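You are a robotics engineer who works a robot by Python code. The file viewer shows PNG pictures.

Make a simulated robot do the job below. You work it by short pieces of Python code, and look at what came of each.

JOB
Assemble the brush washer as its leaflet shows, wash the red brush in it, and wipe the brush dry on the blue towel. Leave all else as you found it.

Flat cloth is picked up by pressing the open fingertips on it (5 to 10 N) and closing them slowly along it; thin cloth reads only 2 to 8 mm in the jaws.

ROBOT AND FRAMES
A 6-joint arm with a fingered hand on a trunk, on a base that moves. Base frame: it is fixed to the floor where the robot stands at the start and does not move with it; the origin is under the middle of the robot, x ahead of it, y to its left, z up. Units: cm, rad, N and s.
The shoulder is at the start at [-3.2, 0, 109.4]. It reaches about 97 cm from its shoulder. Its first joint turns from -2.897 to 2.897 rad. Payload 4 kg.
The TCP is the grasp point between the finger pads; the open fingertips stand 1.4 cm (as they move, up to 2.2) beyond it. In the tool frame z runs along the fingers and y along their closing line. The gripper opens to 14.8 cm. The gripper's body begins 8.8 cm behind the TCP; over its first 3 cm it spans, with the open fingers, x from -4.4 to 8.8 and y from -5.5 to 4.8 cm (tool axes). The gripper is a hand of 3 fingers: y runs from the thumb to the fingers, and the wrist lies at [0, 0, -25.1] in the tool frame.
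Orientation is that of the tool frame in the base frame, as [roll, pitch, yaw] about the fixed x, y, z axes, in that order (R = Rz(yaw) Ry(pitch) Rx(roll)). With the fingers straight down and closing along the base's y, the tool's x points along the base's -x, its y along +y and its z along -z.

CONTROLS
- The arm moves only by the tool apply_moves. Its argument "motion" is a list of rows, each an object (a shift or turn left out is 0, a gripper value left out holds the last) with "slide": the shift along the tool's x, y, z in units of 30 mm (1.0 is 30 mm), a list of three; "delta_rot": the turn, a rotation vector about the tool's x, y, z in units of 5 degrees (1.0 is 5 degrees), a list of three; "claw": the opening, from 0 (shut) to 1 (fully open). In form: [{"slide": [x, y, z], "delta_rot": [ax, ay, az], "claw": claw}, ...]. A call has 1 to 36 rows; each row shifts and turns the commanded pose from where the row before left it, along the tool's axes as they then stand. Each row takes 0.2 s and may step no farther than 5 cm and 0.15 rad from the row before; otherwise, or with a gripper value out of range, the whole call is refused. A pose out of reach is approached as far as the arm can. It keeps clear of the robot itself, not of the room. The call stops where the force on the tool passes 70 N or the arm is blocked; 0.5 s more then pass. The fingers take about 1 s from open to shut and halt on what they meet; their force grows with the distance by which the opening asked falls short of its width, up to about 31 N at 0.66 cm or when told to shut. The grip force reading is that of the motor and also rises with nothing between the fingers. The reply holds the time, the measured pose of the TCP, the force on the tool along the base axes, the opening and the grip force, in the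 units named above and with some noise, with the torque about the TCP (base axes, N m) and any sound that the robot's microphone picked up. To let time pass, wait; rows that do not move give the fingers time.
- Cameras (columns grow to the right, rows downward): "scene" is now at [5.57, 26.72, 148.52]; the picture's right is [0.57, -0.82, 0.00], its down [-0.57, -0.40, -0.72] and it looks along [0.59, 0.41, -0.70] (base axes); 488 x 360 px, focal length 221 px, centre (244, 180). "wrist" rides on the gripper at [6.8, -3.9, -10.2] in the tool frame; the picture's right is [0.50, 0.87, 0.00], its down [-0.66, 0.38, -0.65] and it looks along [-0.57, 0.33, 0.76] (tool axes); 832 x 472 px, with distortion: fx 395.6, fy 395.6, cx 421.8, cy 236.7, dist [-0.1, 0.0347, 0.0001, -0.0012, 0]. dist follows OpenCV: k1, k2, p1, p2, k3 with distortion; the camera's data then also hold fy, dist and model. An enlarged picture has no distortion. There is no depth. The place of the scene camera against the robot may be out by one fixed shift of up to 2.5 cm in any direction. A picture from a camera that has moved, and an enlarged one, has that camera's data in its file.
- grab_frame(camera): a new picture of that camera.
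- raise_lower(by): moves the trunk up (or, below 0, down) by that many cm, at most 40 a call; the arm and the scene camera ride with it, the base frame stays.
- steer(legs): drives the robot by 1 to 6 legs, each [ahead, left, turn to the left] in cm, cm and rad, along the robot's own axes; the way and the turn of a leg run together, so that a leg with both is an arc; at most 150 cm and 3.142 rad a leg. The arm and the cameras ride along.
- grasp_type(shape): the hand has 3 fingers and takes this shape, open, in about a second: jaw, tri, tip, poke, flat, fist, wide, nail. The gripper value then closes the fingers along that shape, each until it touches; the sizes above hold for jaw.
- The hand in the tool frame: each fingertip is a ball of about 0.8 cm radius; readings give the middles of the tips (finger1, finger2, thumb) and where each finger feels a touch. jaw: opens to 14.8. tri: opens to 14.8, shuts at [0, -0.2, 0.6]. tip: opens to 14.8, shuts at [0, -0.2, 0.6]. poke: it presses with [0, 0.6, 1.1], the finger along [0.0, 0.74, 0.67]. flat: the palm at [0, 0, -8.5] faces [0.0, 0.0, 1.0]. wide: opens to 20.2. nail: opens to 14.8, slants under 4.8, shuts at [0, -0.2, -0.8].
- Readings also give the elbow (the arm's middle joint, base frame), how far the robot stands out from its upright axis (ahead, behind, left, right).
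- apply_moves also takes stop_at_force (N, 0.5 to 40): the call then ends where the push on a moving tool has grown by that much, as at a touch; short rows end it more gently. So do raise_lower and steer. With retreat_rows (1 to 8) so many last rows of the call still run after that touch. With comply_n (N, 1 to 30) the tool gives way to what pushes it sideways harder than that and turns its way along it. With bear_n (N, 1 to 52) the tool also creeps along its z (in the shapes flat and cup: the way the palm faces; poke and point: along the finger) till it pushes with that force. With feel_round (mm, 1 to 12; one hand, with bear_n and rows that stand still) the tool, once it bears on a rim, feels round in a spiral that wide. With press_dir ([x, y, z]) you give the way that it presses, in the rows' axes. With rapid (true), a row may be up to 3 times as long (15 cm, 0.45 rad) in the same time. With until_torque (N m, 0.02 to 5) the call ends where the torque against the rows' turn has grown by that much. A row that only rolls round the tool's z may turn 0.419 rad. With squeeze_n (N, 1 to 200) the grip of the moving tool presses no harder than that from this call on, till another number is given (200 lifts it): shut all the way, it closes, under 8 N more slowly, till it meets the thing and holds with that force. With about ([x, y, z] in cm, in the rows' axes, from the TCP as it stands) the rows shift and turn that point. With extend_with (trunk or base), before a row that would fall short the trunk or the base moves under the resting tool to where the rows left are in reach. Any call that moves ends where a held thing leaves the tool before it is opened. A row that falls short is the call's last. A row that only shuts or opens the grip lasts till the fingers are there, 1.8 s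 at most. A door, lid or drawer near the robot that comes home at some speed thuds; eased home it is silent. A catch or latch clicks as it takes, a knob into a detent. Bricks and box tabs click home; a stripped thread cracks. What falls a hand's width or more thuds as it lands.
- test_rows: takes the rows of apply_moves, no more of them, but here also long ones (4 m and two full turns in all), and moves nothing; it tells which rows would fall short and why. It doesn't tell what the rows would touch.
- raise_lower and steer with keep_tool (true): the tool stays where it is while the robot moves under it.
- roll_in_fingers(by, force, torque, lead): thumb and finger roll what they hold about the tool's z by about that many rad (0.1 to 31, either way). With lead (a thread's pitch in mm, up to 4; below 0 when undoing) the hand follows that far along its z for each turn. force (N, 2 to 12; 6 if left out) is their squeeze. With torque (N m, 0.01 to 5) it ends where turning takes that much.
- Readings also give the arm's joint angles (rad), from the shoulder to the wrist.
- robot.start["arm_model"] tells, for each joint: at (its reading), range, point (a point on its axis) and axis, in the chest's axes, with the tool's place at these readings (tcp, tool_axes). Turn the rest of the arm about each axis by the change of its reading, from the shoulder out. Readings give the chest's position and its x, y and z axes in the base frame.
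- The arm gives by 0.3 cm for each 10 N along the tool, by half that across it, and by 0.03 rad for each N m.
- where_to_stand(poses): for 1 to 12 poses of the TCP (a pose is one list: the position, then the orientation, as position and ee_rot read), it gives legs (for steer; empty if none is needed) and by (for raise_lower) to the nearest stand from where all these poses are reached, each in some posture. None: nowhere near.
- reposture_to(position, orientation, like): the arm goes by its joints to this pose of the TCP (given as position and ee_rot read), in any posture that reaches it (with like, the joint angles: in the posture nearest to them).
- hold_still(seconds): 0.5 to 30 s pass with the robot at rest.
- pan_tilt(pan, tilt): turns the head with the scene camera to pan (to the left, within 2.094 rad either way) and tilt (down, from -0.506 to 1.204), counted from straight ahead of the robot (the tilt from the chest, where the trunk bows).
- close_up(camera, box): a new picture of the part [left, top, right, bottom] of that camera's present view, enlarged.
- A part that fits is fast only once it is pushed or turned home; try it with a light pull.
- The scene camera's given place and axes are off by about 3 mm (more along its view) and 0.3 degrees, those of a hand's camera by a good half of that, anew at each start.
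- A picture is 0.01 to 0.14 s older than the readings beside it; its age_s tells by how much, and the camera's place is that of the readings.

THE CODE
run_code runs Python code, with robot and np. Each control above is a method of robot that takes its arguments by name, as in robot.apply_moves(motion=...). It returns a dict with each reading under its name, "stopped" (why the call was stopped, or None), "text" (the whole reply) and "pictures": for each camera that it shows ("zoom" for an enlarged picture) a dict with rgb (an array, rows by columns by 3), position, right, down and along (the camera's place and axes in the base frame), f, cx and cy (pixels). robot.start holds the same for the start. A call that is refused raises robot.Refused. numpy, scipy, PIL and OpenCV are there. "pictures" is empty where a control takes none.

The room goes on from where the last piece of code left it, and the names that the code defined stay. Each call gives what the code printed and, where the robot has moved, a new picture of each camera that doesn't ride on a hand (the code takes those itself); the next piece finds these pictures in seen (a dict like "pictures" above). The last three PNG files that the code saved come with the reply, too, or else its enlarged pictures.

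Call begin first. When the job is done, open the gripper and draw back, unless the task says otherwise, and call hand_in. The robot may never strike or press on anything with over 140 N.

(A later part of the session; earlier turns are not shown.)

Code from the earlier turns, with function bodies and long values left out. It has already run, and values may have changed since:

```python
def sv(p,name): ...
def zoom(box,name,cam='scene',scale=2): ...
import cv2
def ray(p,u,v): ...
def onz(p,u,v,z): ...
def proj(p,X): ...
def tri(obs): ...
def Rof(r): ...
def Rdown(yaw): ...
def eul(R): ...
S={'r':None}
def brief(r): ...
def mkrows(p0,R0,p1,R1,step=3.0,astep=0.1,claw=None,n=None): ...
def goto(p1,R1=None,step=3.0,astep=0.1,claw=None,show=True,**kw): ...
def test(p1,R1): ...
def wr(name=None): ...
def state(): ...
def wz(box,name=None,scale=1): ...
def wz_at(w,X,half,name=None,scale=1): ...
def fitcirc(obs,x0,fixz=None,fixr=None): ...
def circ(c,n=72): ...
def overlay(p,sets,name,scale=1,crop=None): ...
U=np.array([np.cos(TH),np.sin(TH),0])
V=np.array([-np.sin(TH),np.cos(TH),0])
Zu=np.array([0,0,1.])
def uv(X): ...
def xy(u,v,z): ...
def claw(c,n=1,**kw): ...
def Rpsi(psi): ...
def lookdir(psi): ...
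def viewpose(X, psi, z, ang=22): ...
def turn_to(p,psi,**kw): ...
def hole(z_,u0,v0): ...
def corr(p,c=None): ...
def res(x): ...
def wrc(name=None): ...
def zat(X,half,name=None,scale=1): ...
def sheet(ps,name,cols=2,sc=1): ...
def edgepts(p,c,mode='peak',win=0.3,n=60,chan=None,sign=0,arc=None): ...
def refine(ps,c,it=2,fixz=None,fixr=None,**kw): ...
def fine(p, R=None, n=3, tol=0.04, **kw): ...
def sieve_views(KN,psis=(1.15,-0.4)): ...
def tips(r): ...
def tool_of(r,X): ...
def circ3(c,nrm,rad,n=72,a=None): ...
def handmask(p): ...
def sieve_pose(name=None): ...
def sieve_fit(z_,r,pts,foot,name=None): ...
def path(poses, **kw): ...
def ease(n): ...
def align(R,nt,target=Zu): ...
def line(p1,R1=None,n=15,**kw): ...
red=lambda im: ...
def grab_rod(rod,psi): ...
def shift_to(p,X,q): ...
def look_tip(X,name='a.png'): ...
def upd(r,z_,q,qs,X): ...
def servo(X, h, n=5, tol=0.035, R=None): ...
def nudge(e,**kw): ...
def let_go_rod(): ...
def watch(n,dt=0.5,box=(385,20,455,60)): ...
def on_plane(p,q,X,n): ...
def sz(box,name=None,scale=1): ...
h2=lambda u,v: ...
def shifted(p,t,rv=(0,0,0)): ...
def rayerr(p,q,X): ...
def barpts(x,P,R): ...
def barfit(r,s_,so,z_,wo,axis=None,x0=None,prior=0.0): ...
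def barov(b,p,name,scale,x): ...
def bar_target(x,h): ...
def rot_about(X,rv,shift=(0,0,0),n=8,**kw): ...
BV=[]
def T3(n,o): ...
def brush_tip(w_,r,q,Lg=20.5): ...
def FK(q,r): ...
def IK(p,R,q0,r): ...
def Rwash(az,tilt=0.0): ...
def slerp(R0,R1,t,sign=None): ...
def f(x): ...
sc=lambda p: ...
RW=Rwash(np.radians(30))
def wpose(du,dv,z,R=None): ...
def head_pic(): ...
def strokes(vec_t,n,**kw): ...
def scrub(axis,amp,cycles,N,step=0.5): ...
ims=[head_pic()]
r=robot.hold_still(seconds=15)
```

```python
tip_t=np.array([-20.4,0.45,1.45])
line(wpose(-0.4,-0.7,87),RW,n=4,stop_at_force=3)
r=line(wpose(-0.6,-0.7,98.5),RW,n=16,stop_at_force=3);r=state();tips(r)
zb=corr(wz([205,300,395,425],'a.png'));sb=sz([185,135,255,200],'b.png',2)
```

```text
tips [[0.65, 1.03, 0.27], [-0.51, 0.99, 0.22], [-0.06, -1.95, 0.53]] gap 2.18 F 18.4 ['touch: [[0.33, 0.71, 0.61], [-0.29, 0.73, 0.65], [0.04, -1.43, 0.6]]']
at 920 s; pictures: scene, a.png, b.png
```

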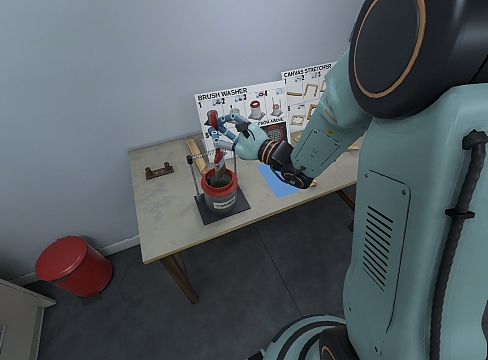

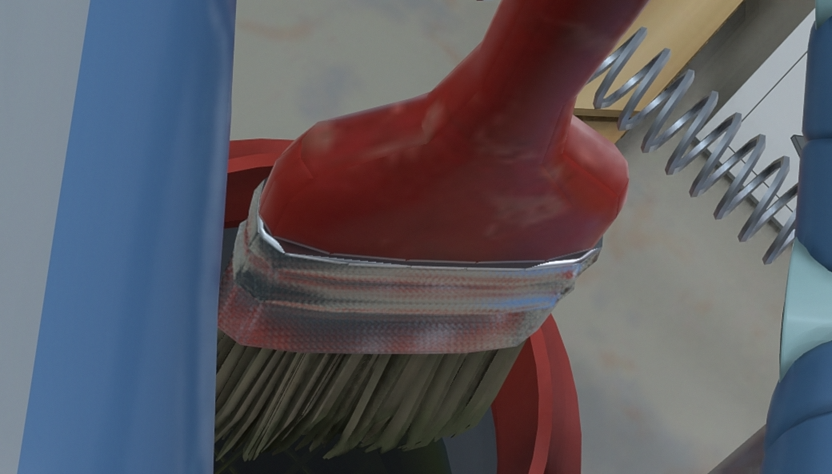

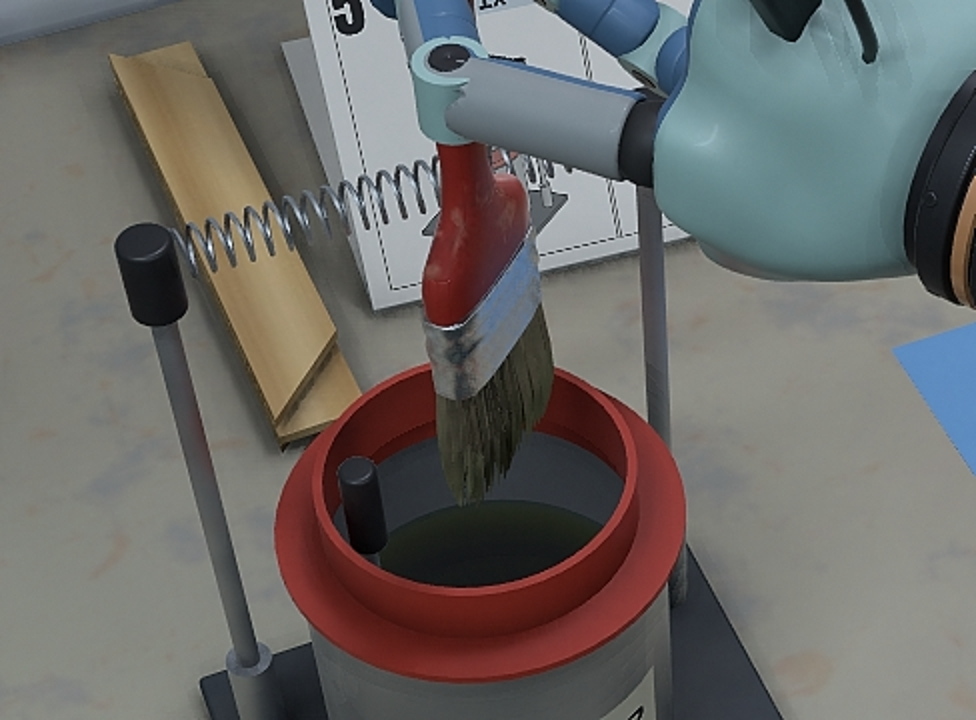

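```python
r=robot.hold_still(seconds=8);tips(r)
Zwet=corr(wz([205,300,395,425]))
print([uv(onz(BV[0],*q,82)) for q in [(78,449),(200,455),(320,463)]])
print('stretcher',[uv(onz(BV[0],*q,82.5)) for q in [(58,186),(146,434),(93,443)]])
r=state()
def shift_state(r,d):
    q=dict(r);q['chest position']=np.array(r['chest position'])+d;return q
def Rpitch(az,th):  # th: tool pitched down from horizontal
    z=(np.cos(az)*U+np.sin(az)*V);x=Zu;zz=z*np.cos(th)-x*np.sin(th);xx=x*np.cos(th)+z*np.sin(th)
    return np.stack([xx,np.cross(zz,xx),zz],1)
for du in [0,12]:
    q=np.array(r['joint angles']);rr=shift_state(r,U*du);print('du',du)
    for az,th,tp in [(30,0,(62,21,100)),(20,0,(62,20,86)),(15,15,(62,20,83)),(15,30,(62,20,83)),(15,45,(62,20,83)),(15,60,(61,20,83)),(15,75,(60,20,83)),(15,90,(60,20,82.9))]:
        R=Rpitch(np.radians(az),np.radians(th));p=xy(*tp)-R@tip_t;q,c=IK(p,R,q,rr);P,Q,pts=FK(q,rr);print(az,th,q,'%.0e'%c,uv(p),uv(pts[5]))
```

```text
tips [[0.65, 1.03, 0.27], [-0.51, 0.99, 0.22], [-0.06, -1.95, 0.53]] gap 2.18 F 17.8 ['touch: [[0.26, 0.67, 0.65], [-0.25, 0.76, 0.74], [-0.04, -1.41, 0.56]]']
[array([86.168,  3.212, 82.   ]), array([86.62 , 13.367, 82.   ]), array([87.353, 23.518, 82.   ])]
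stretcher [array([62.656, 10.735, 82.5  ]), array([83.544,  9.839, 82.5  ]), array([84.783,  5.157, 82.5  ])]
du 0
30 0 [ 0.84   0.514  0.     1.934  1.771  1.495 -0.932] 5e-27 [ 60.519  20.665 120.4  ] [ 38.807   8.13  120.401]
20 0 [ 0.804  0.78   0.     2.031  1.986  1.511 -1.296] 2e-21 [ 60.484  19.927 106.4  ] [ 36.924  11.353 106.402]
15 15 [ 0.664  0.709 -0.     2.006  2.103  1.146 -1.221] 7e-27 [ 65.631  21.439 103.08 ] [ 42.24   15.172 109.571]
15 30 [ 0.546  0.675  0.     1.844  1.951  0.771 -0.95 ] 2e-22 [ 70.523  22.75  101.392] [ 49.552  17.131 113.929]
15 45 [ 0.437  0.739 -0.     1.598  1.445  0.505 -0.372] 2e-26 [74.827 23.903 98.45 ] [ 57.704  19.315 116.18 ]
15 60 [ 0.352  0.871 -0.     1.314  0.659  0.536  0.445] 5e-29 [77.248 24.82  94.456] [ 65.141  21.575 116.17 ]
15 75 [ 0.285  1.086 -0.     0.926  0.212  0.839  0.899] 8e-26 [78.554 25.438 89.681] [ 72.289  23.758 113.899]
15 90 [ 0.23   1.488 -0.     0.211  0.019  1.287  1.072] 4e-03 [79.588 25.715 84.35 ] [ 77.388  26.242 109.377]
du 12
30 0 [ 1.066  0.405  0.     2.178  1.587  1.642 -1.051] 4e-30 [ 60.519  20.665 120.4  ] [ 38.807   8.13  120.402]
20 0 [ 1.042  0.736  0.     2.263  1.754  1.62  -1.458] 8e-21 [ 60.484  19.927 106.4  ] [ 36.924  11.353 106.402]
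15 15 [ 0.869  0.631  0.     2.291  1.965  1.296 -1.386] 2e-25 [ 65.631  21.439 103.08 ] [ 42.24   15.172 109.571]
15 30 [ 0.703  0.541 -0.     2.188  1.959  0.922 -1.169] 1e-23 [ 70.523  22.75  101.392] [ 49.552  17.131 113.93 ]
15 45 [ 0.551  0.556 -0.     2.008  1.733  0.583 -0.809] 3e-19 [74.827 23.903 98.45 ] [ 57.704  19.315 116.18 ]
15 60 [ 0.435  0.644  0.     1.806  1.084  0.408 -0.093] 6e-22 [77.248 24.82  94.456] [ 65.141  21.576 116.17 ]
15 75 [0.345 0.792 0.    1.566 0.358 0.519 0.669] 3e-29 [78.554 25.438 89.681] [ 72.289  23.758 113.899]
15 90 [0.274 1.012 0.    1.237 0.029 0.817 1.012] 3e-29 [79.588 25.715 84.35 ] [ 79.591  25.714 109.423]
at 929 s; pictures: scene, 1083_zoom.png
```

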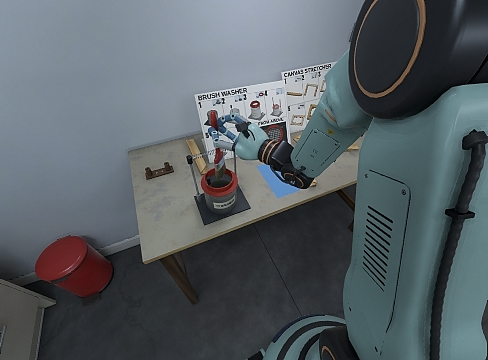

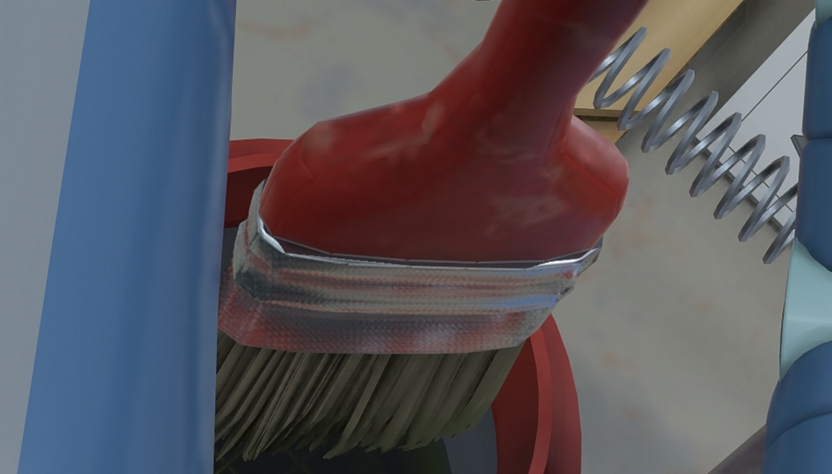

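```python
def tp(u,v,z,R): return xy(u,v,z)-R@tip_t
line(wpose(-0.8,-0.7,100.7),RW,n=5,stop_at_force=3)
line(wpose(-3.2,-3,100.7),RW,n=5)
r=line(tp(62,22,100.5,RW),RW,n=16);tips(r)
R2=Rpitch(np.radians(15),np.radians(5))
r=line(tp(63,20,85,R2),R2,n=14);tips(r)
r=state();s0=sz([235,130,335,204],'a.png',2);w0=wrc('b.png')
r=nudge([0,0,-4],step=0.2,stop_at_force=1.8);r=state();brief(r);print(uv(np.array(r['position'])+Rof(r)@tip_t))
```

```text
tips [[0.65, 1.03, 0.27], [-0.51, 0.99, 0.22], [-0.06, -1.95, 0.53]] gap 2.18 F 17.7 ['touch: [[0.33, 0.68, 0.64], [-0.27, 0.71, 0.72], [0.1, -1.36, 0.56]]']
   tips [[0.65, 1.03, 0.27], [-0.51, 0.99, 0.22], [0.0, -1.78, 0.46]] gap 2.18 F 17.5 ['touch: [[0.31, 0.77, 0.72], [-0.29, 0.67, 0.69], [0.04, -1.36, 0.6]]']
stopped=None | position=[58.98, 30.58, 102.19] | ee_rot=[-3.068, -1.484, 0.354] | contact_force=[0.8, -0.3, 1.9] | torque=[0.01, 0.03, -0.02] | finger_gap=2.18 | grip_force=18.4 | joint angles=[0.724, 0.829, 0.0, 2.021, 2.129, 1.405, -1.339]
   > mean force: [-0.14, 0.14, 0.99]
   > touch: [[0.4, 0.66, 0.73], [-0.35, 0.75, 0.72], [-0.03, -1.37, 0.59]]
   > stops so far: 1
[62.976 20.086 81.739]
at 946 s; pictures: scene, a.png, b.png
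```

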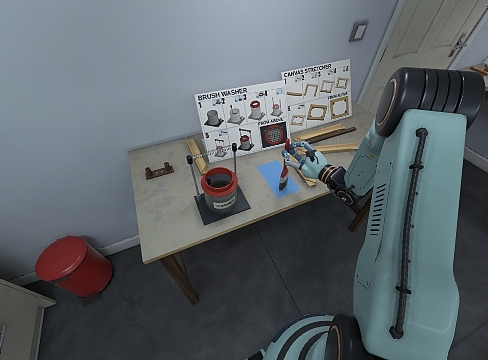

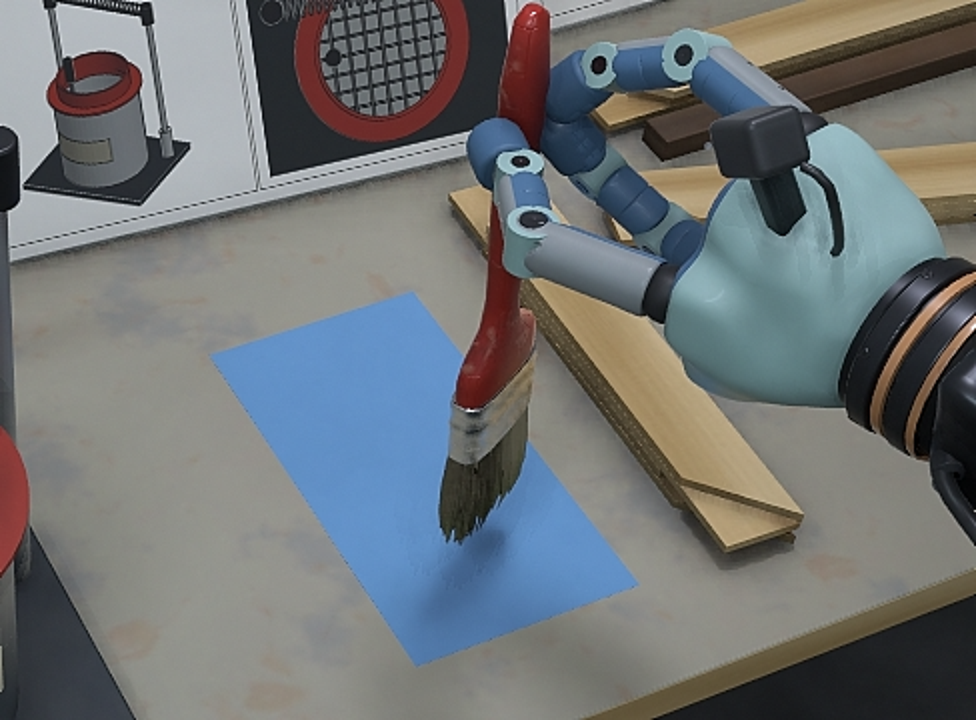

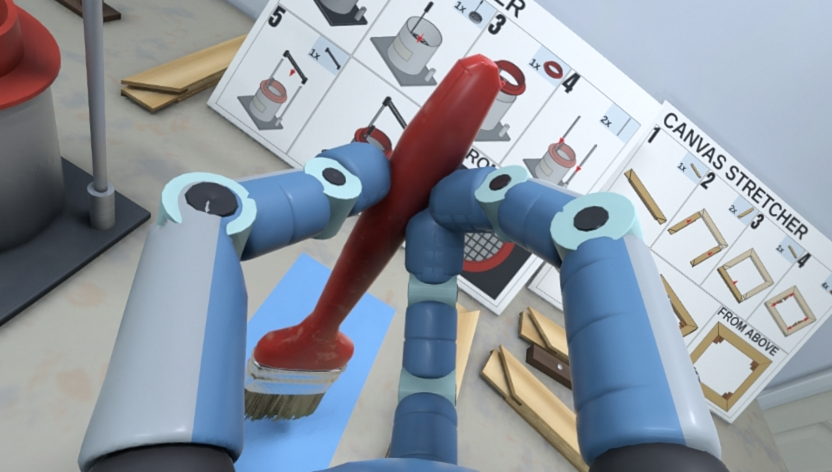

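```python
def pdir(R): return list(map(float,R.T@(-Zu)))
def drag(vec,N,step=0.6):
    R=Rof(S['r']);r=robot.apply_moves(motion=mkrows([0,0,0],R,vec,R,step=step),bear_n=N,press_dir=pdir(R));S['r']=r
    print(r['stopped'],uv(r['position']),r['contact_force'],r['torque'],r['finger_gap']);return r
r=drag(U*4,1.0);ims=[wr()];s0=sz([235,130,335,204])
if r['finger_gap']>1.8 and r['position'][2]>101:
    r=drag(U*4,1.0);ims.append(wr())
tips(r);s1=sz([235,130,335,204]);sheet(ims,'a.png',1);sheet([s0,s1],'b.png',2)
```

```text
None [ 67.131  20.391 102.18 ] [0.2, 0.1, 1.0] [0.01, 0.0, 0.02] 2.18
None [ 71.058  20.477 102.14 ] [0.2, -0.2, 0.6] [-0.02, 0.04, 0.03] 2.18
   tips [[0.65, 1.03, 0.27], [-0.51, 0.99, 0.22], [0.0, -1.78, 0.46]] gap 2.18 F 17.8 ['touch: [[0.42, 0.77, 0.74], [-0.34, 0.78, 0.66], [-0.03, -1.41, 0.62]]']
at 949 s; pictures: scene, a.png, b.png
```

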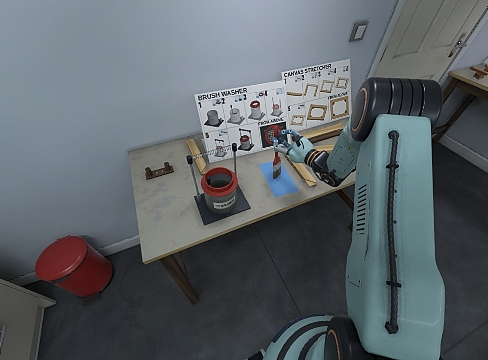

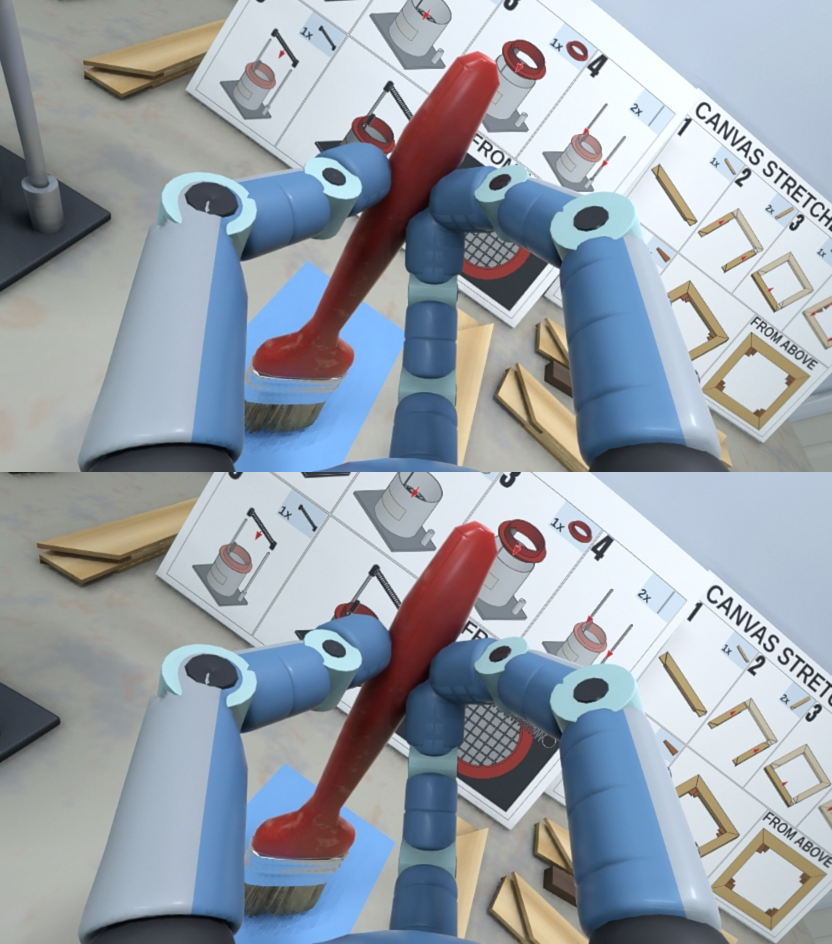

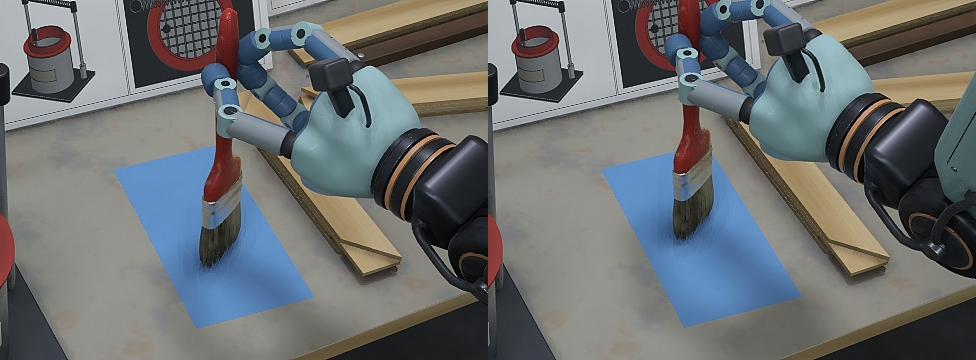

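```python
r=drag(U*5,1.0)
for i in range(3):
    r=drag(-U*14,1.2,0.8)
    if r['stopped'] or r['finger_gap']<2.0 or r['position'][2]<101.3: break
    r=drag(U*14,1.2,0.8)
    if r['stopped'] or r['finger_gap']<2.0 or r['position'][2]<101.3: break
tips(r)
r=nudge([0,0,2.5],step=0.5);r=state()
w0=wrc('b.png');s0=sz([235,120,335,204],'a.png',2);Zd1=corr(wz([205,300,395,425],'c.png'))
```

```text
None [ 76.135  20.341 101.97 ] [0.8, 0.3, 1.0] [-0.01, 0.06, 0.0] 2.18
None [ 62.107  20.416 102.27 ] [0.2, -1.2, 2.8] [0.0, -0.05, 0.0] 2.17
None [ 76.127  20.292 101.83 ] [-0.8, 0.1, 1.7] [0.01, 0.01, 0.01] 2.18
None [ 61.959  20.38  102.27 ] [0.3, -0.5, 3.2] [-0.03, -0.06, -0.02] 2.19
None [ 76.073  20.392 101.86 ] [0.6, 0.1, 1.4] [-0.01, 0.06, 0.02] 2.2
None [ 62.089  20.429 102.34 ] [1.1, -0.5, 2.8] [-0.01, -0.05, 0.0] 2.16
None [ 76.091  20.5   101.71 ] [-0.1, 0.1, 1.1] [0.0, 0.01, 0.03] 2.16
   tips [[0.56, 1.01, 0.23], [-0.44, 0.98, 0.18], [0.0, -1.78, 0.46]] gap 2.16 F 18.1 ['touch: [[0.31, 0.67, 0.7], [-0.27, 0.64, 0.66], [-0.05, -1.44, 0.6]]']
at 978 s; pictures: scene, b.png, a.png, c.png
```

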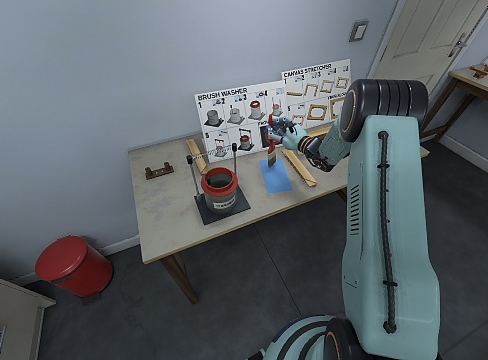

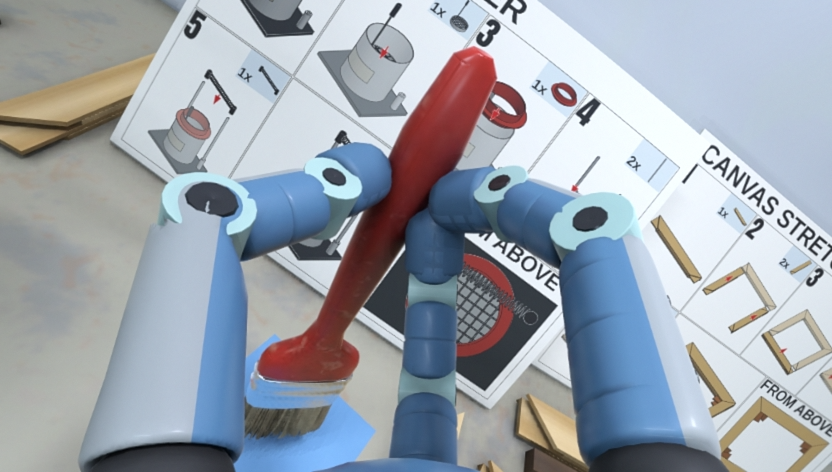

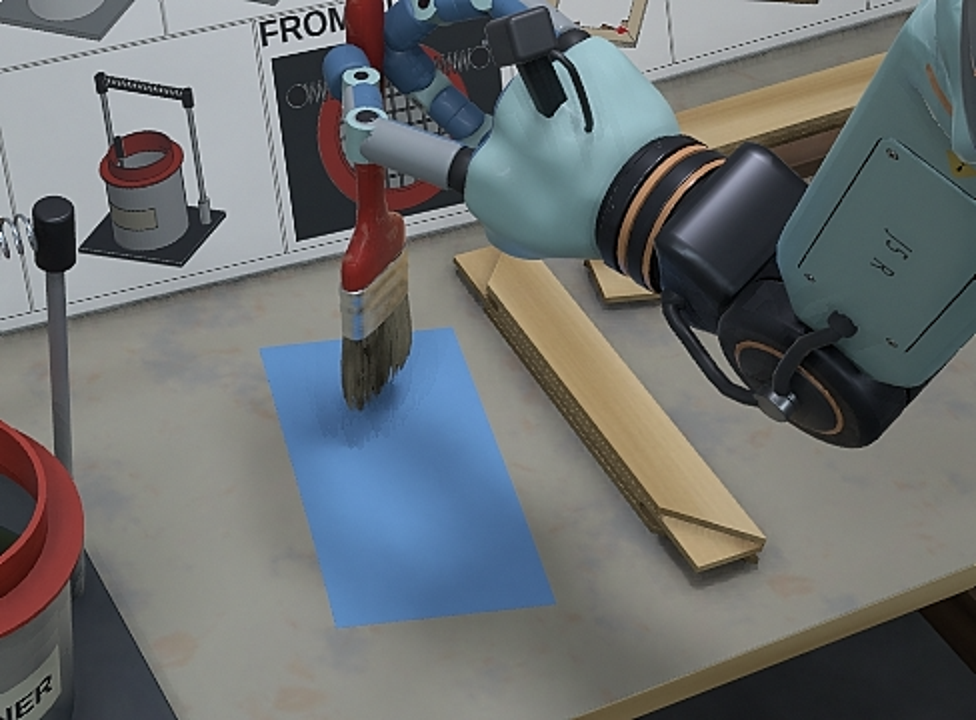

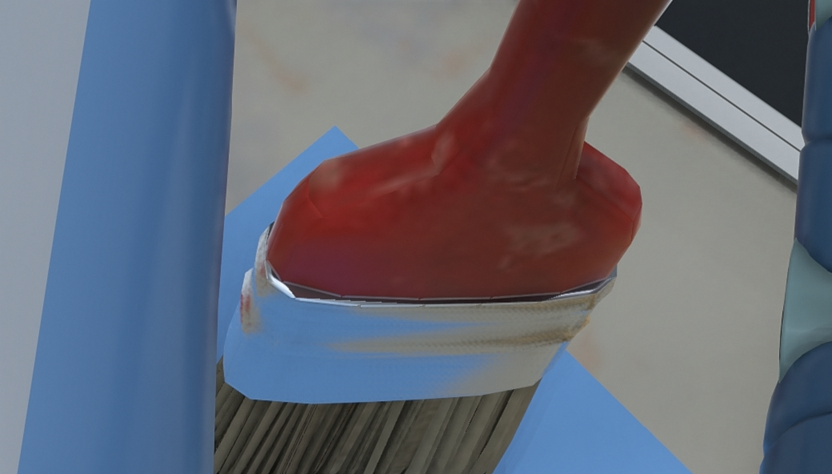

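```python
def towel_now(s_,pts):
    X=np.array([uv(onz(sc(s_),*h2(*q),81.93)) for q in pts]);c=X.mean(0);d=(X[0]+X[1]-X[2]-X[3]);print(X[:,:2],'centre',c[:2],'angle',np.degrees(np.arctan2(d[1],d[0])));return c,np.arctan2(d[1],d[0])
tc,ta=towel_now(s0,[(260,349),(453,327),(556,603),(336,628)])
r=line(tp(63,20,85,R2),R2,n=10);r=state()
s1=sz([235,130,335,204],'a.png',2);w1=wrc('b.png')
```

```text
[[81.58  22.986]
 [78.976 12.341]
 [59.758 17.398]
 [62.577 27.981]] centre [70.723 20.176] angle -14.735535205576246
at 981 s; pictures: scene, a.png, b.png
```

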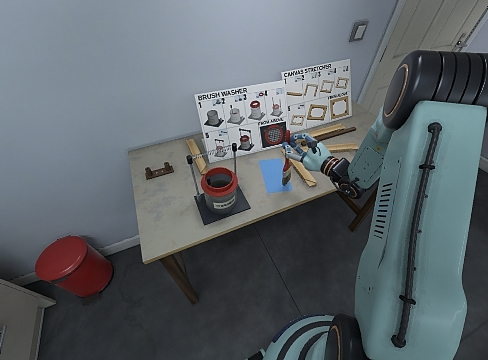

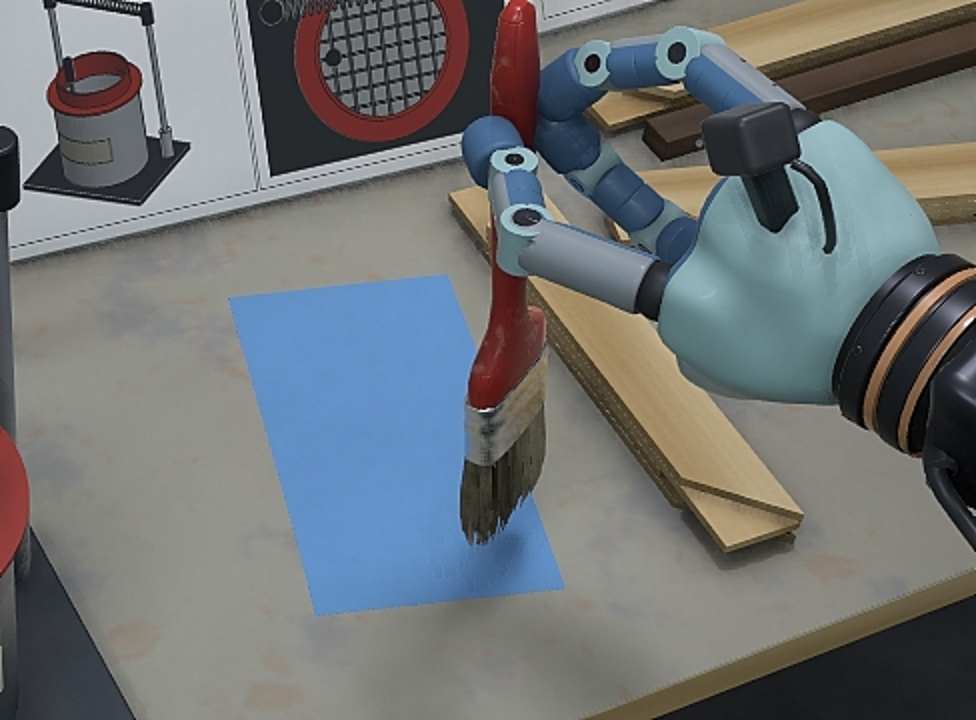

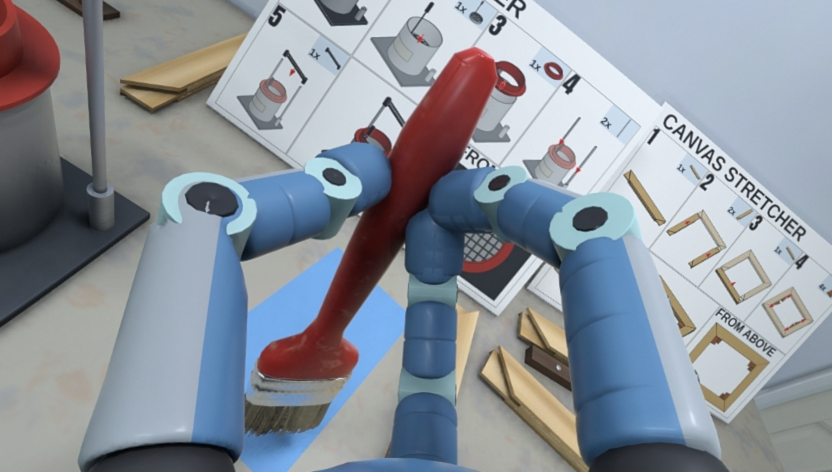

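```python
def towel_fit(s_=None):
    s_=sc(sz([235,130,335,204]) if s_ is None else s_);im=np.asarray(s_['rgb']).astype(int)
    us,vs=np.meshgrid(np.arange(54,86,0.15),np.arange(8,34,0.15),indexing='ij')
    X=us.reshape(-1,1)*U+vs.reshape(-1,1)*V+Zu*81.93;q=proj(s_,X);ok=(q[:,0]>0)&(q[:,1]>0)&(q[:,0]<im.shape[1]-1)&(q[:,1]<im.shape[0]-1)
    c=im[np.clip(q[:,1].round().astype(int),0,im.shape[0]-1),np.clip(q[:,0].round().astype(int),0,im.shape[1]-1)]
    m=(ok&(c[:,2]>165)&(c[:,2]-c[:,0]>75)).reshape(us.shape).astype('uint8');m=cv2.morphologyEx(m,cv2.MORPH_OPEN,np.ones((5,5),'uint8'))
    pts=np.stack([us[m>0],vs[m>0]],1).astype('float32');(cu,cv_),(a,b_),an=cv2.minAreaRect(pts)
    if a<b_: a,b_,an=b_,a,an+90
    an=(an+90)%180-90;return np.array([cu,cv_,an,a,b_])
def bristle_col(p,box):
    a=np.asarray(p['rgb']).astype(float)[box[1]:box[3],box[0]:box[2]].reshape(-1,3);a=a[a[:,2]<a[:,0]+10];m=a.mean(0);return np.r_[m,m[2]/m[0],m[1]/m[0]]
print(towel_fit(s1))
def bcol():
    z=wz([225,385,345,453]);return z
cols=[bcol()];print(bristle_col(cols[-1],(220,160,620,260)),'wet:',bristle_col(Zwet,(260,360,470,420)))
def toweldir(t): a=np.radians(t[2]);return np.cos(a)*U+np.sin(a)*V
t=towel_fit();d=toweldir(t);c0=xy(t[0],t[1],84)
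tip_t=np.array([-20.3,0.7,0.3])
line(c0-d*5.5-R2@tip_t,R2,n=6);nudge([0,0,-3],step=0.2,stop_at_force=1.5)
for i in range(2):
    for sgn in [1,-1]:
        r=drag(d*12*sgn,1.0,0.6);print('   towel',towel_fit())
tips(r)
```

```text
[ 70.731  20.16  -14.5    19.733  10.857]
[61.701 59.982 50.301  0.815  0.972] wet: [48.986 47.88  39.348  0.803  0.977]
None [ 78.381  19.582 101.93 ] [-0.3, -0.6, -0.1] [0.04, 0.07, 0.01] 2.16
   towel [ 71.37   20.159 -14.265  19.675  10.839]
None [ 66.549  22.616 102.35 ] [-0.5, 0.5, -0.8] [0.02, 0.0, 0.0] 2.16
   towel [ 71.222  20.213 -13.861  19.728  10.849]
None [ 78.289  19.516 102.   ] [0.7, 1.7, 0.4] [0.03, 0.03, -0.01] 2.15
   towel [72.292 20.464 -2.121 19.492 10.787]
None [ 66.764  22.57  102.3  ] [-0.5, -0.7, -0.3] [-0.03, 0.0, 0.01] 2.19
   towel [72.089 20.593 -1.941 19.672 10.776]
   tips [[0.56, 1.01, 0.23], [-0.44, 0.98, 0.18], [0.0, -1.78, 0.46]] gap 2.19 F 18.0 ['touch: [[0.41, 0.78, 0.69], [-0.23, 0.68, 0.74], [0.11, -1.36, 0.6]]']
at 1005 s; pictures: scene, 1134_zoom.png, 1136_zoom.png, 1138_zoom.png
```

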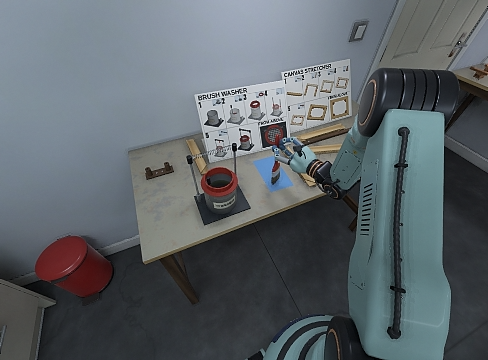

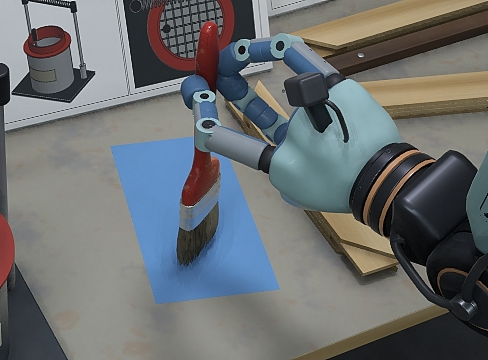

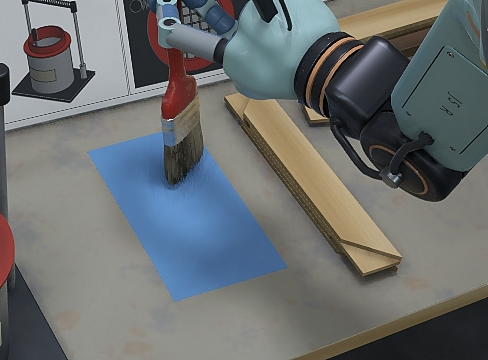

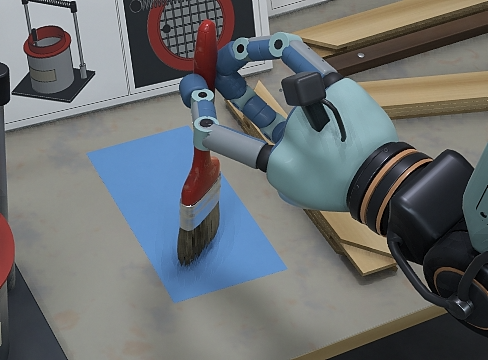

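```python
tip0=np.array([-20.4,0.45,1.45])
for i in range(2):
    t=towel_fit();d=toweldir(t);c0=xy(t[0],t[1],84.2)
    nudge([0,0,2],step=0.7);line(c0+d*6-R2@tip_t,R2,n=10);nudge([0,0,-3],step=0.2,stop_at_force=1.5)
    r=drag(-d*14,1.5,0.7);print('   towel',towel_fit())
nudge([0,0,2],step=0.7)
r=line(xy(63,20,85)-R2@tip0,R2,n=8);r=state();tips(r)
s2=sz([235,130,335,204]);cols.append(bcol())
sA=sz([275,160,300,195]);
sheet([s1,s2],'a.png',2);sheet(cols,'b.png',1)
print(bristle_col(cols[-1],(220,160,620,260)))
```

```text
None [ 65.288  21.985 102.15 ] [0.6, -0.5, 0.2] [-0.02, -0.01, 0.01] 2.15
   towel [70.668 20.975  4.467 19.754 10.793]
None [ 63.782  21.404 102.13 ] [-0.3, 0.8, -0.8] [-0.01, 0.0, 0.0] 2.21
   towel [70.374 21.013  4.821 19.707 10.8  ]
   tips [[0.57, 1.08, 0.39], [-0.44, 0.98, 0.18], [0.0, -1.78, 0.46]] gap 2.15 F 17.9 ['touch: [[0.32, 0.66, 0.7], [-0.21, 0.75, 0.72], [0.0, -1.4, 0.6]]']
[54.543 54.547 48.526  0.89   1.   ]
at 1031 s; pictures: scene, a.png, b.png
```

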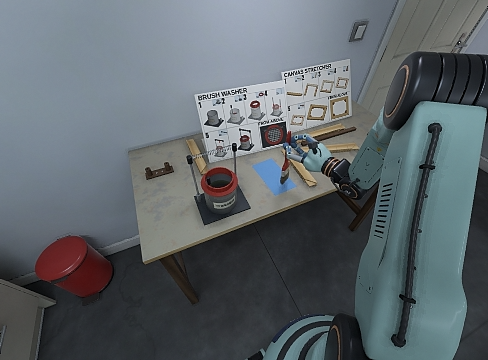

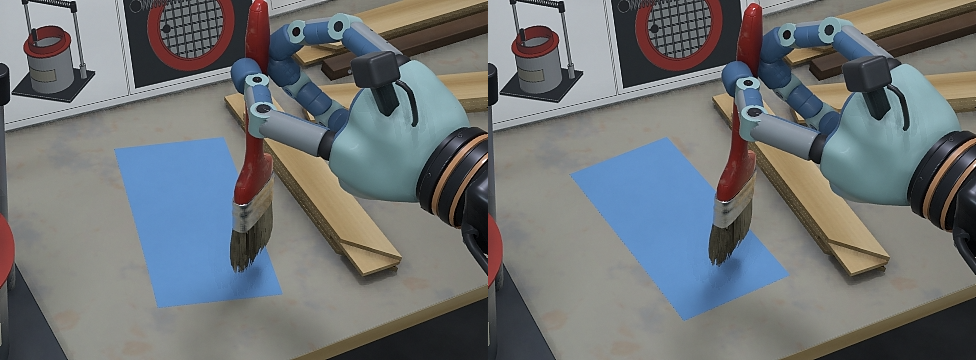

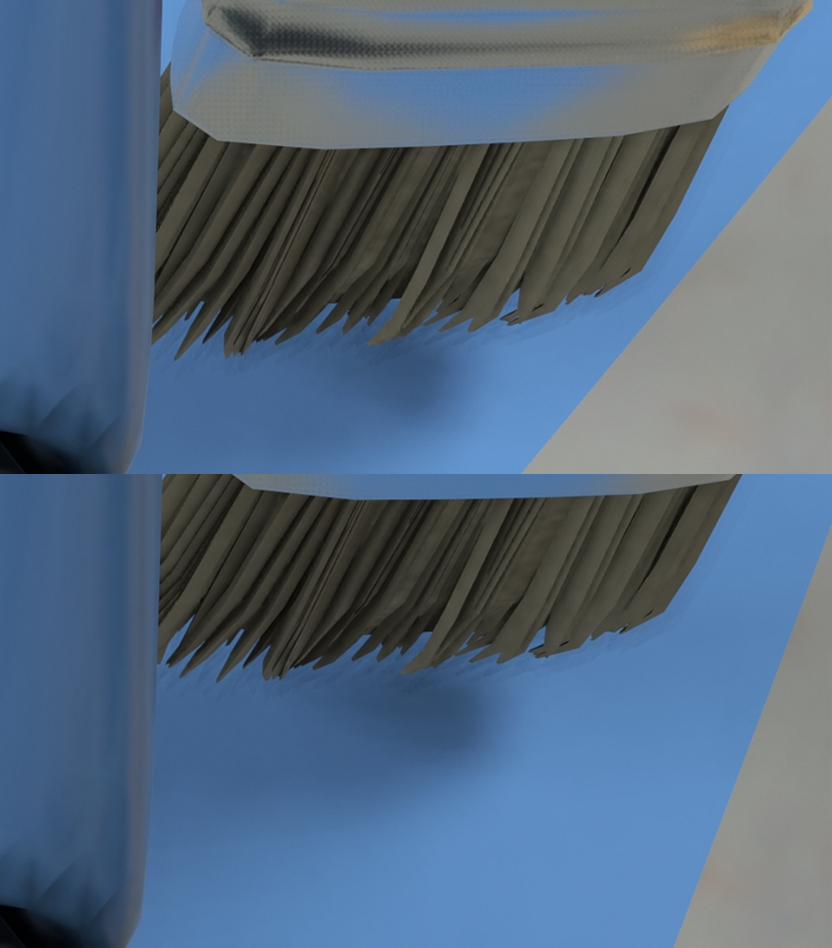

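```python
r=robot.steer(legs=[[12,0,0]],keep_tool=True);print(r['stopped'],uv(r['robot x, y, heading']),uv(r['position']));tips(r)
tip_t=np.array([-20.3,0.8,2.4])
def lay_pose(th,az=10,u=61.5,v=20.3):
    R=Rpitch(np.radians(az),np.radians(th));z=82.06+0.5+1.5*np.sin(np.radians(th));return xy(u,v,z)-R@tip_t,R
p,R=lay_pose(8,15,63);line(p+[0,0,1],R,n=6)
poses=[lay_pose(8+(50-8)*t,15-5*t,63-2*t) for t in ease(24)]
r=path(poses,stop_at_force=4);tips(r);r=state();brief(r)
wr('b.png');sz([225,120,375,231],'a.png',2)
```

```text
None [20.231 43.082  0.154] [ 63.144  20.375 105.31 ]
   tips [[0.57, 1.08, 0.39], [-0.44, 0.98, 0.18], [0.0, -1.78, 0.46]] gap 2.14 F 17.9 ['touch: [[0.27, 0.76, 0.72], [-0.21, 0.68, 0.74], [-0.05, -1.38, 0.6]]']
   tips [[0.58, 0.98, 0.18], [-0.44, 0.98, 0.18], [0.0, -1.78, 0.46]] gap 2.15 F 18.2 ['touch: [[0.41, 0.58, 0.72], [-0.23, 0.68, 0.7], [-0.01, -1.48, 0.56]]']
stopped=None | position=[69.79, 35.49, 98.58] | ee_rot=[-3.137, -0.699, 0.337] | contact_force=[-0.3, 0.7, -0.7] | torque=[0.01, -0.05, -0.01] | finger_gap=2.15 | grip_force=18.4 | joint angles=[0.513, 0.524, 0.0, 2.0, 1.644, 0.459, -0.62]
   > mean force: [0.02, 0.09, -0.75]
   > touch: [[0.35, 0.64, 0.74], [-0.22, 0.68, 0.72], [-0.06, -1.37, 0.51]]
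   > stops so far: 1
at 1044 s; pictures: scene, b.png, a.png
```

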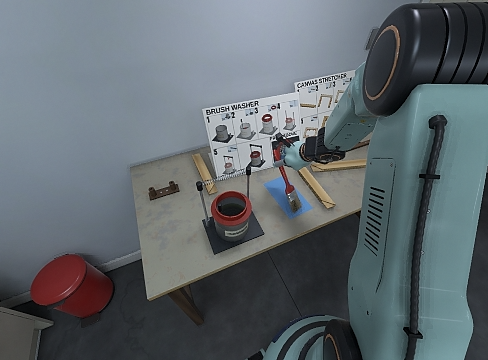

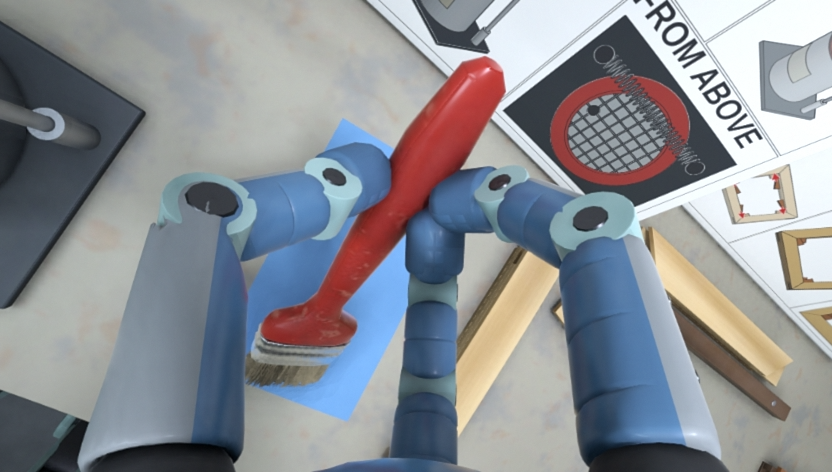

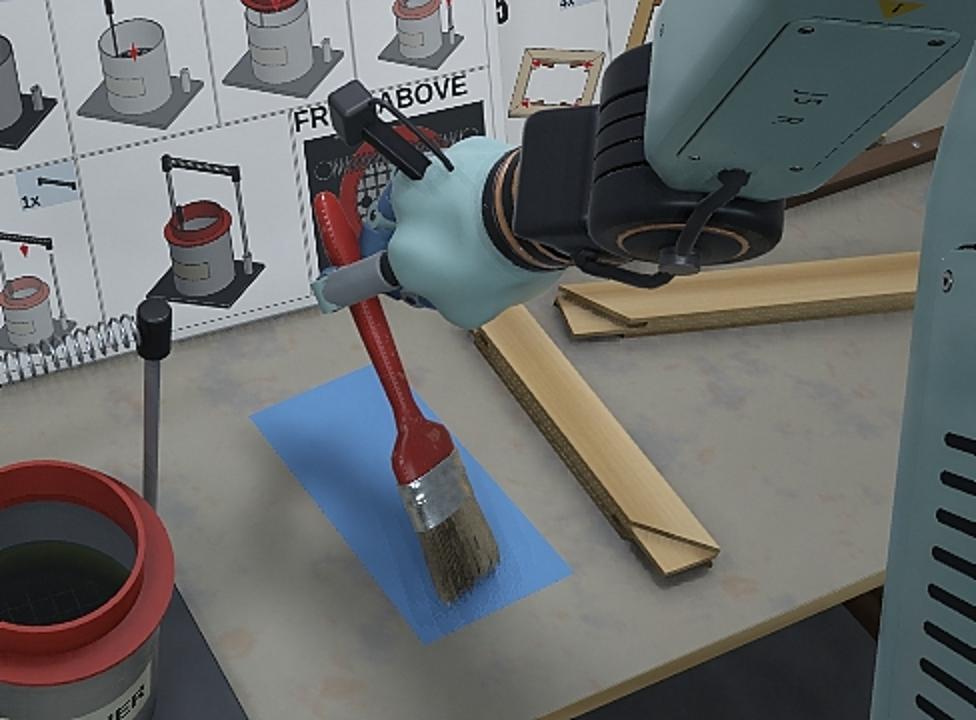

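```python
r=state();p0=np.array(r['position']);R0=Rof(r);R3=Rpitch(np.radians(8),np.radians(90))
tipw=xy(60.8,20.4,82.9);d3=np.cos(np.radians(8))*U+np.sin(np.radians(8))*V
e0=np.arcsin((p0[2]-82.9)/20.5);poses=[]
for t in ease(22):
    e=e0+(np.radians(7)-e0)*t;q=tipw+20.4*(np.cos(e)*d3+np.sin(e)*Zu)
    if not poses: off=p0-q
    poses.append((q+off*(1-t),slerp(R0,R3,t)))
r=path(poses,stop_at_force=4);tips(r);print(uv(r['position']))
r=nudge([0,0,-2.2],step=0.15,stop_at_force=2.5);r=state();brief(r)
wr('b.png');sz([225,120,375,231],'a.png',2)
```

```text
tips [[0.58, 0.98, 0.18], [-0.44, 0.98, 0.18], [0.0, -1.78, 0.46]] gap 2.15 F 18.0 ['touch: [[0.35, 0.71, 0.63], [-0.25, 0.69, 0.62], [-0.08, -1.34, 0.59]]']
[80.823 23.23  85.38 ]
stopped=None | position=[76.02, 36.1, 83.73] | ee_rot=[3.137, 0.0, 0.305] | contact_force=[0.3, 0.5, 0.1] | torque=[0.02, 0.04, -0.04] | finger_gap=2.16 | grip_force=18.0 | joint angles=[0.304, 1.075, 0.0, 1.122, 0.024, 0.869, 1.11]
   > mean force: [-0.1, 0.22, 0.41]
   > touch: [[0.34, 0.69, 0.69], [-0.17, 0.69, 0.71], [-0.02, -1.39, 0.65]]
   > stops so far: 1
at 1056 s; pictures: scene, b.png, a.png
```

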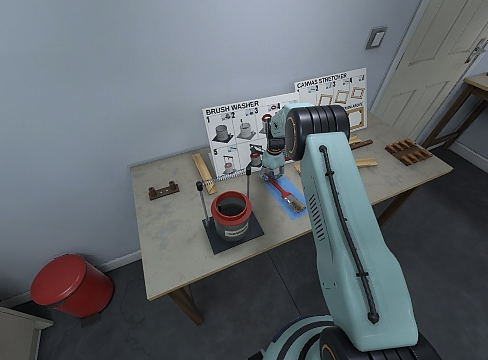

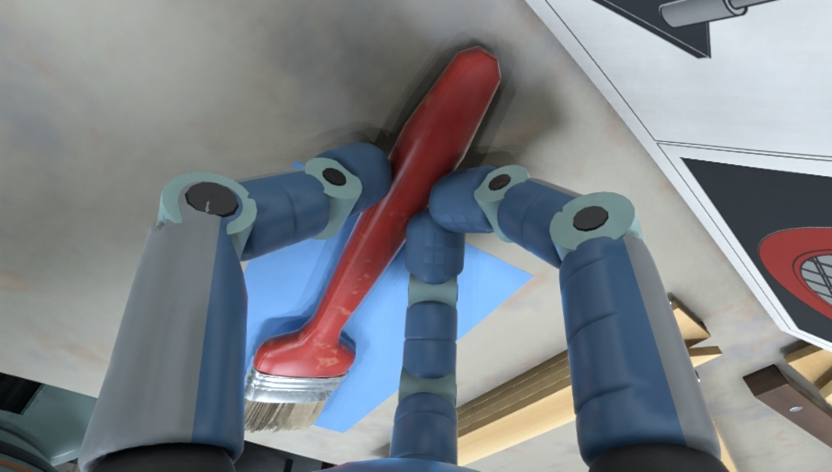

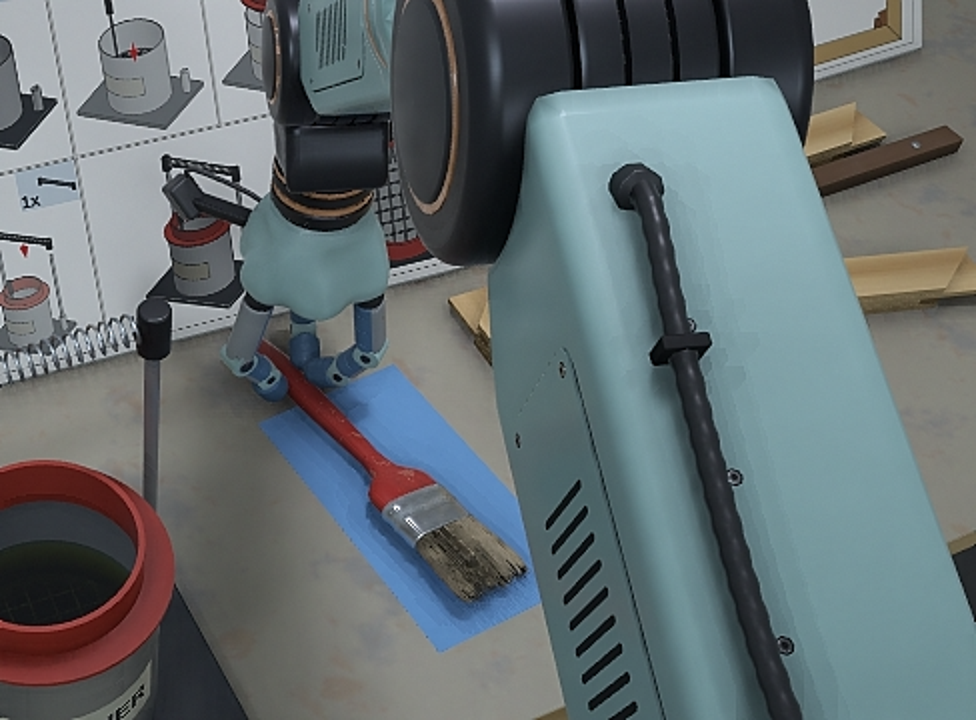

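```python
r=robot.apply_moves(motion=[{'claw':c} for c in [0.17,0.22,0.27,0.32,0.36,0.36]]);S['r']=r
p=np.array(r['position']);r=goto(p+[0,0,5]-U*0.5,step=0.8,stop_at_force=3,show=False)
S['psi']=np.radians(8)-np.pi
line(xy(72,20,98),n=8);claw(1,3)
BM=xy(68,21.3,82.5);BV=[]
for psi,ang,z in [(-3.3,30,98),(-4.3,28,97)]:
    p=viewpose(BM,psi,z,ang);print(uv(p))
    r=turn_to(p,psi);r=state();BV.append(corr(wz([150,0,690,306])))
sheet(BV,'a.png',1);zat(xy(63,21,82.8),75,'b.png');print(towel_fit())
```

```text
[74.536 23.799 98.   ]
[72.262 18.161 97.   ]
[71.268 20.797  5.711 16.463 10.776]
at 1071 s; pictures: scene, a.png, b.png
```

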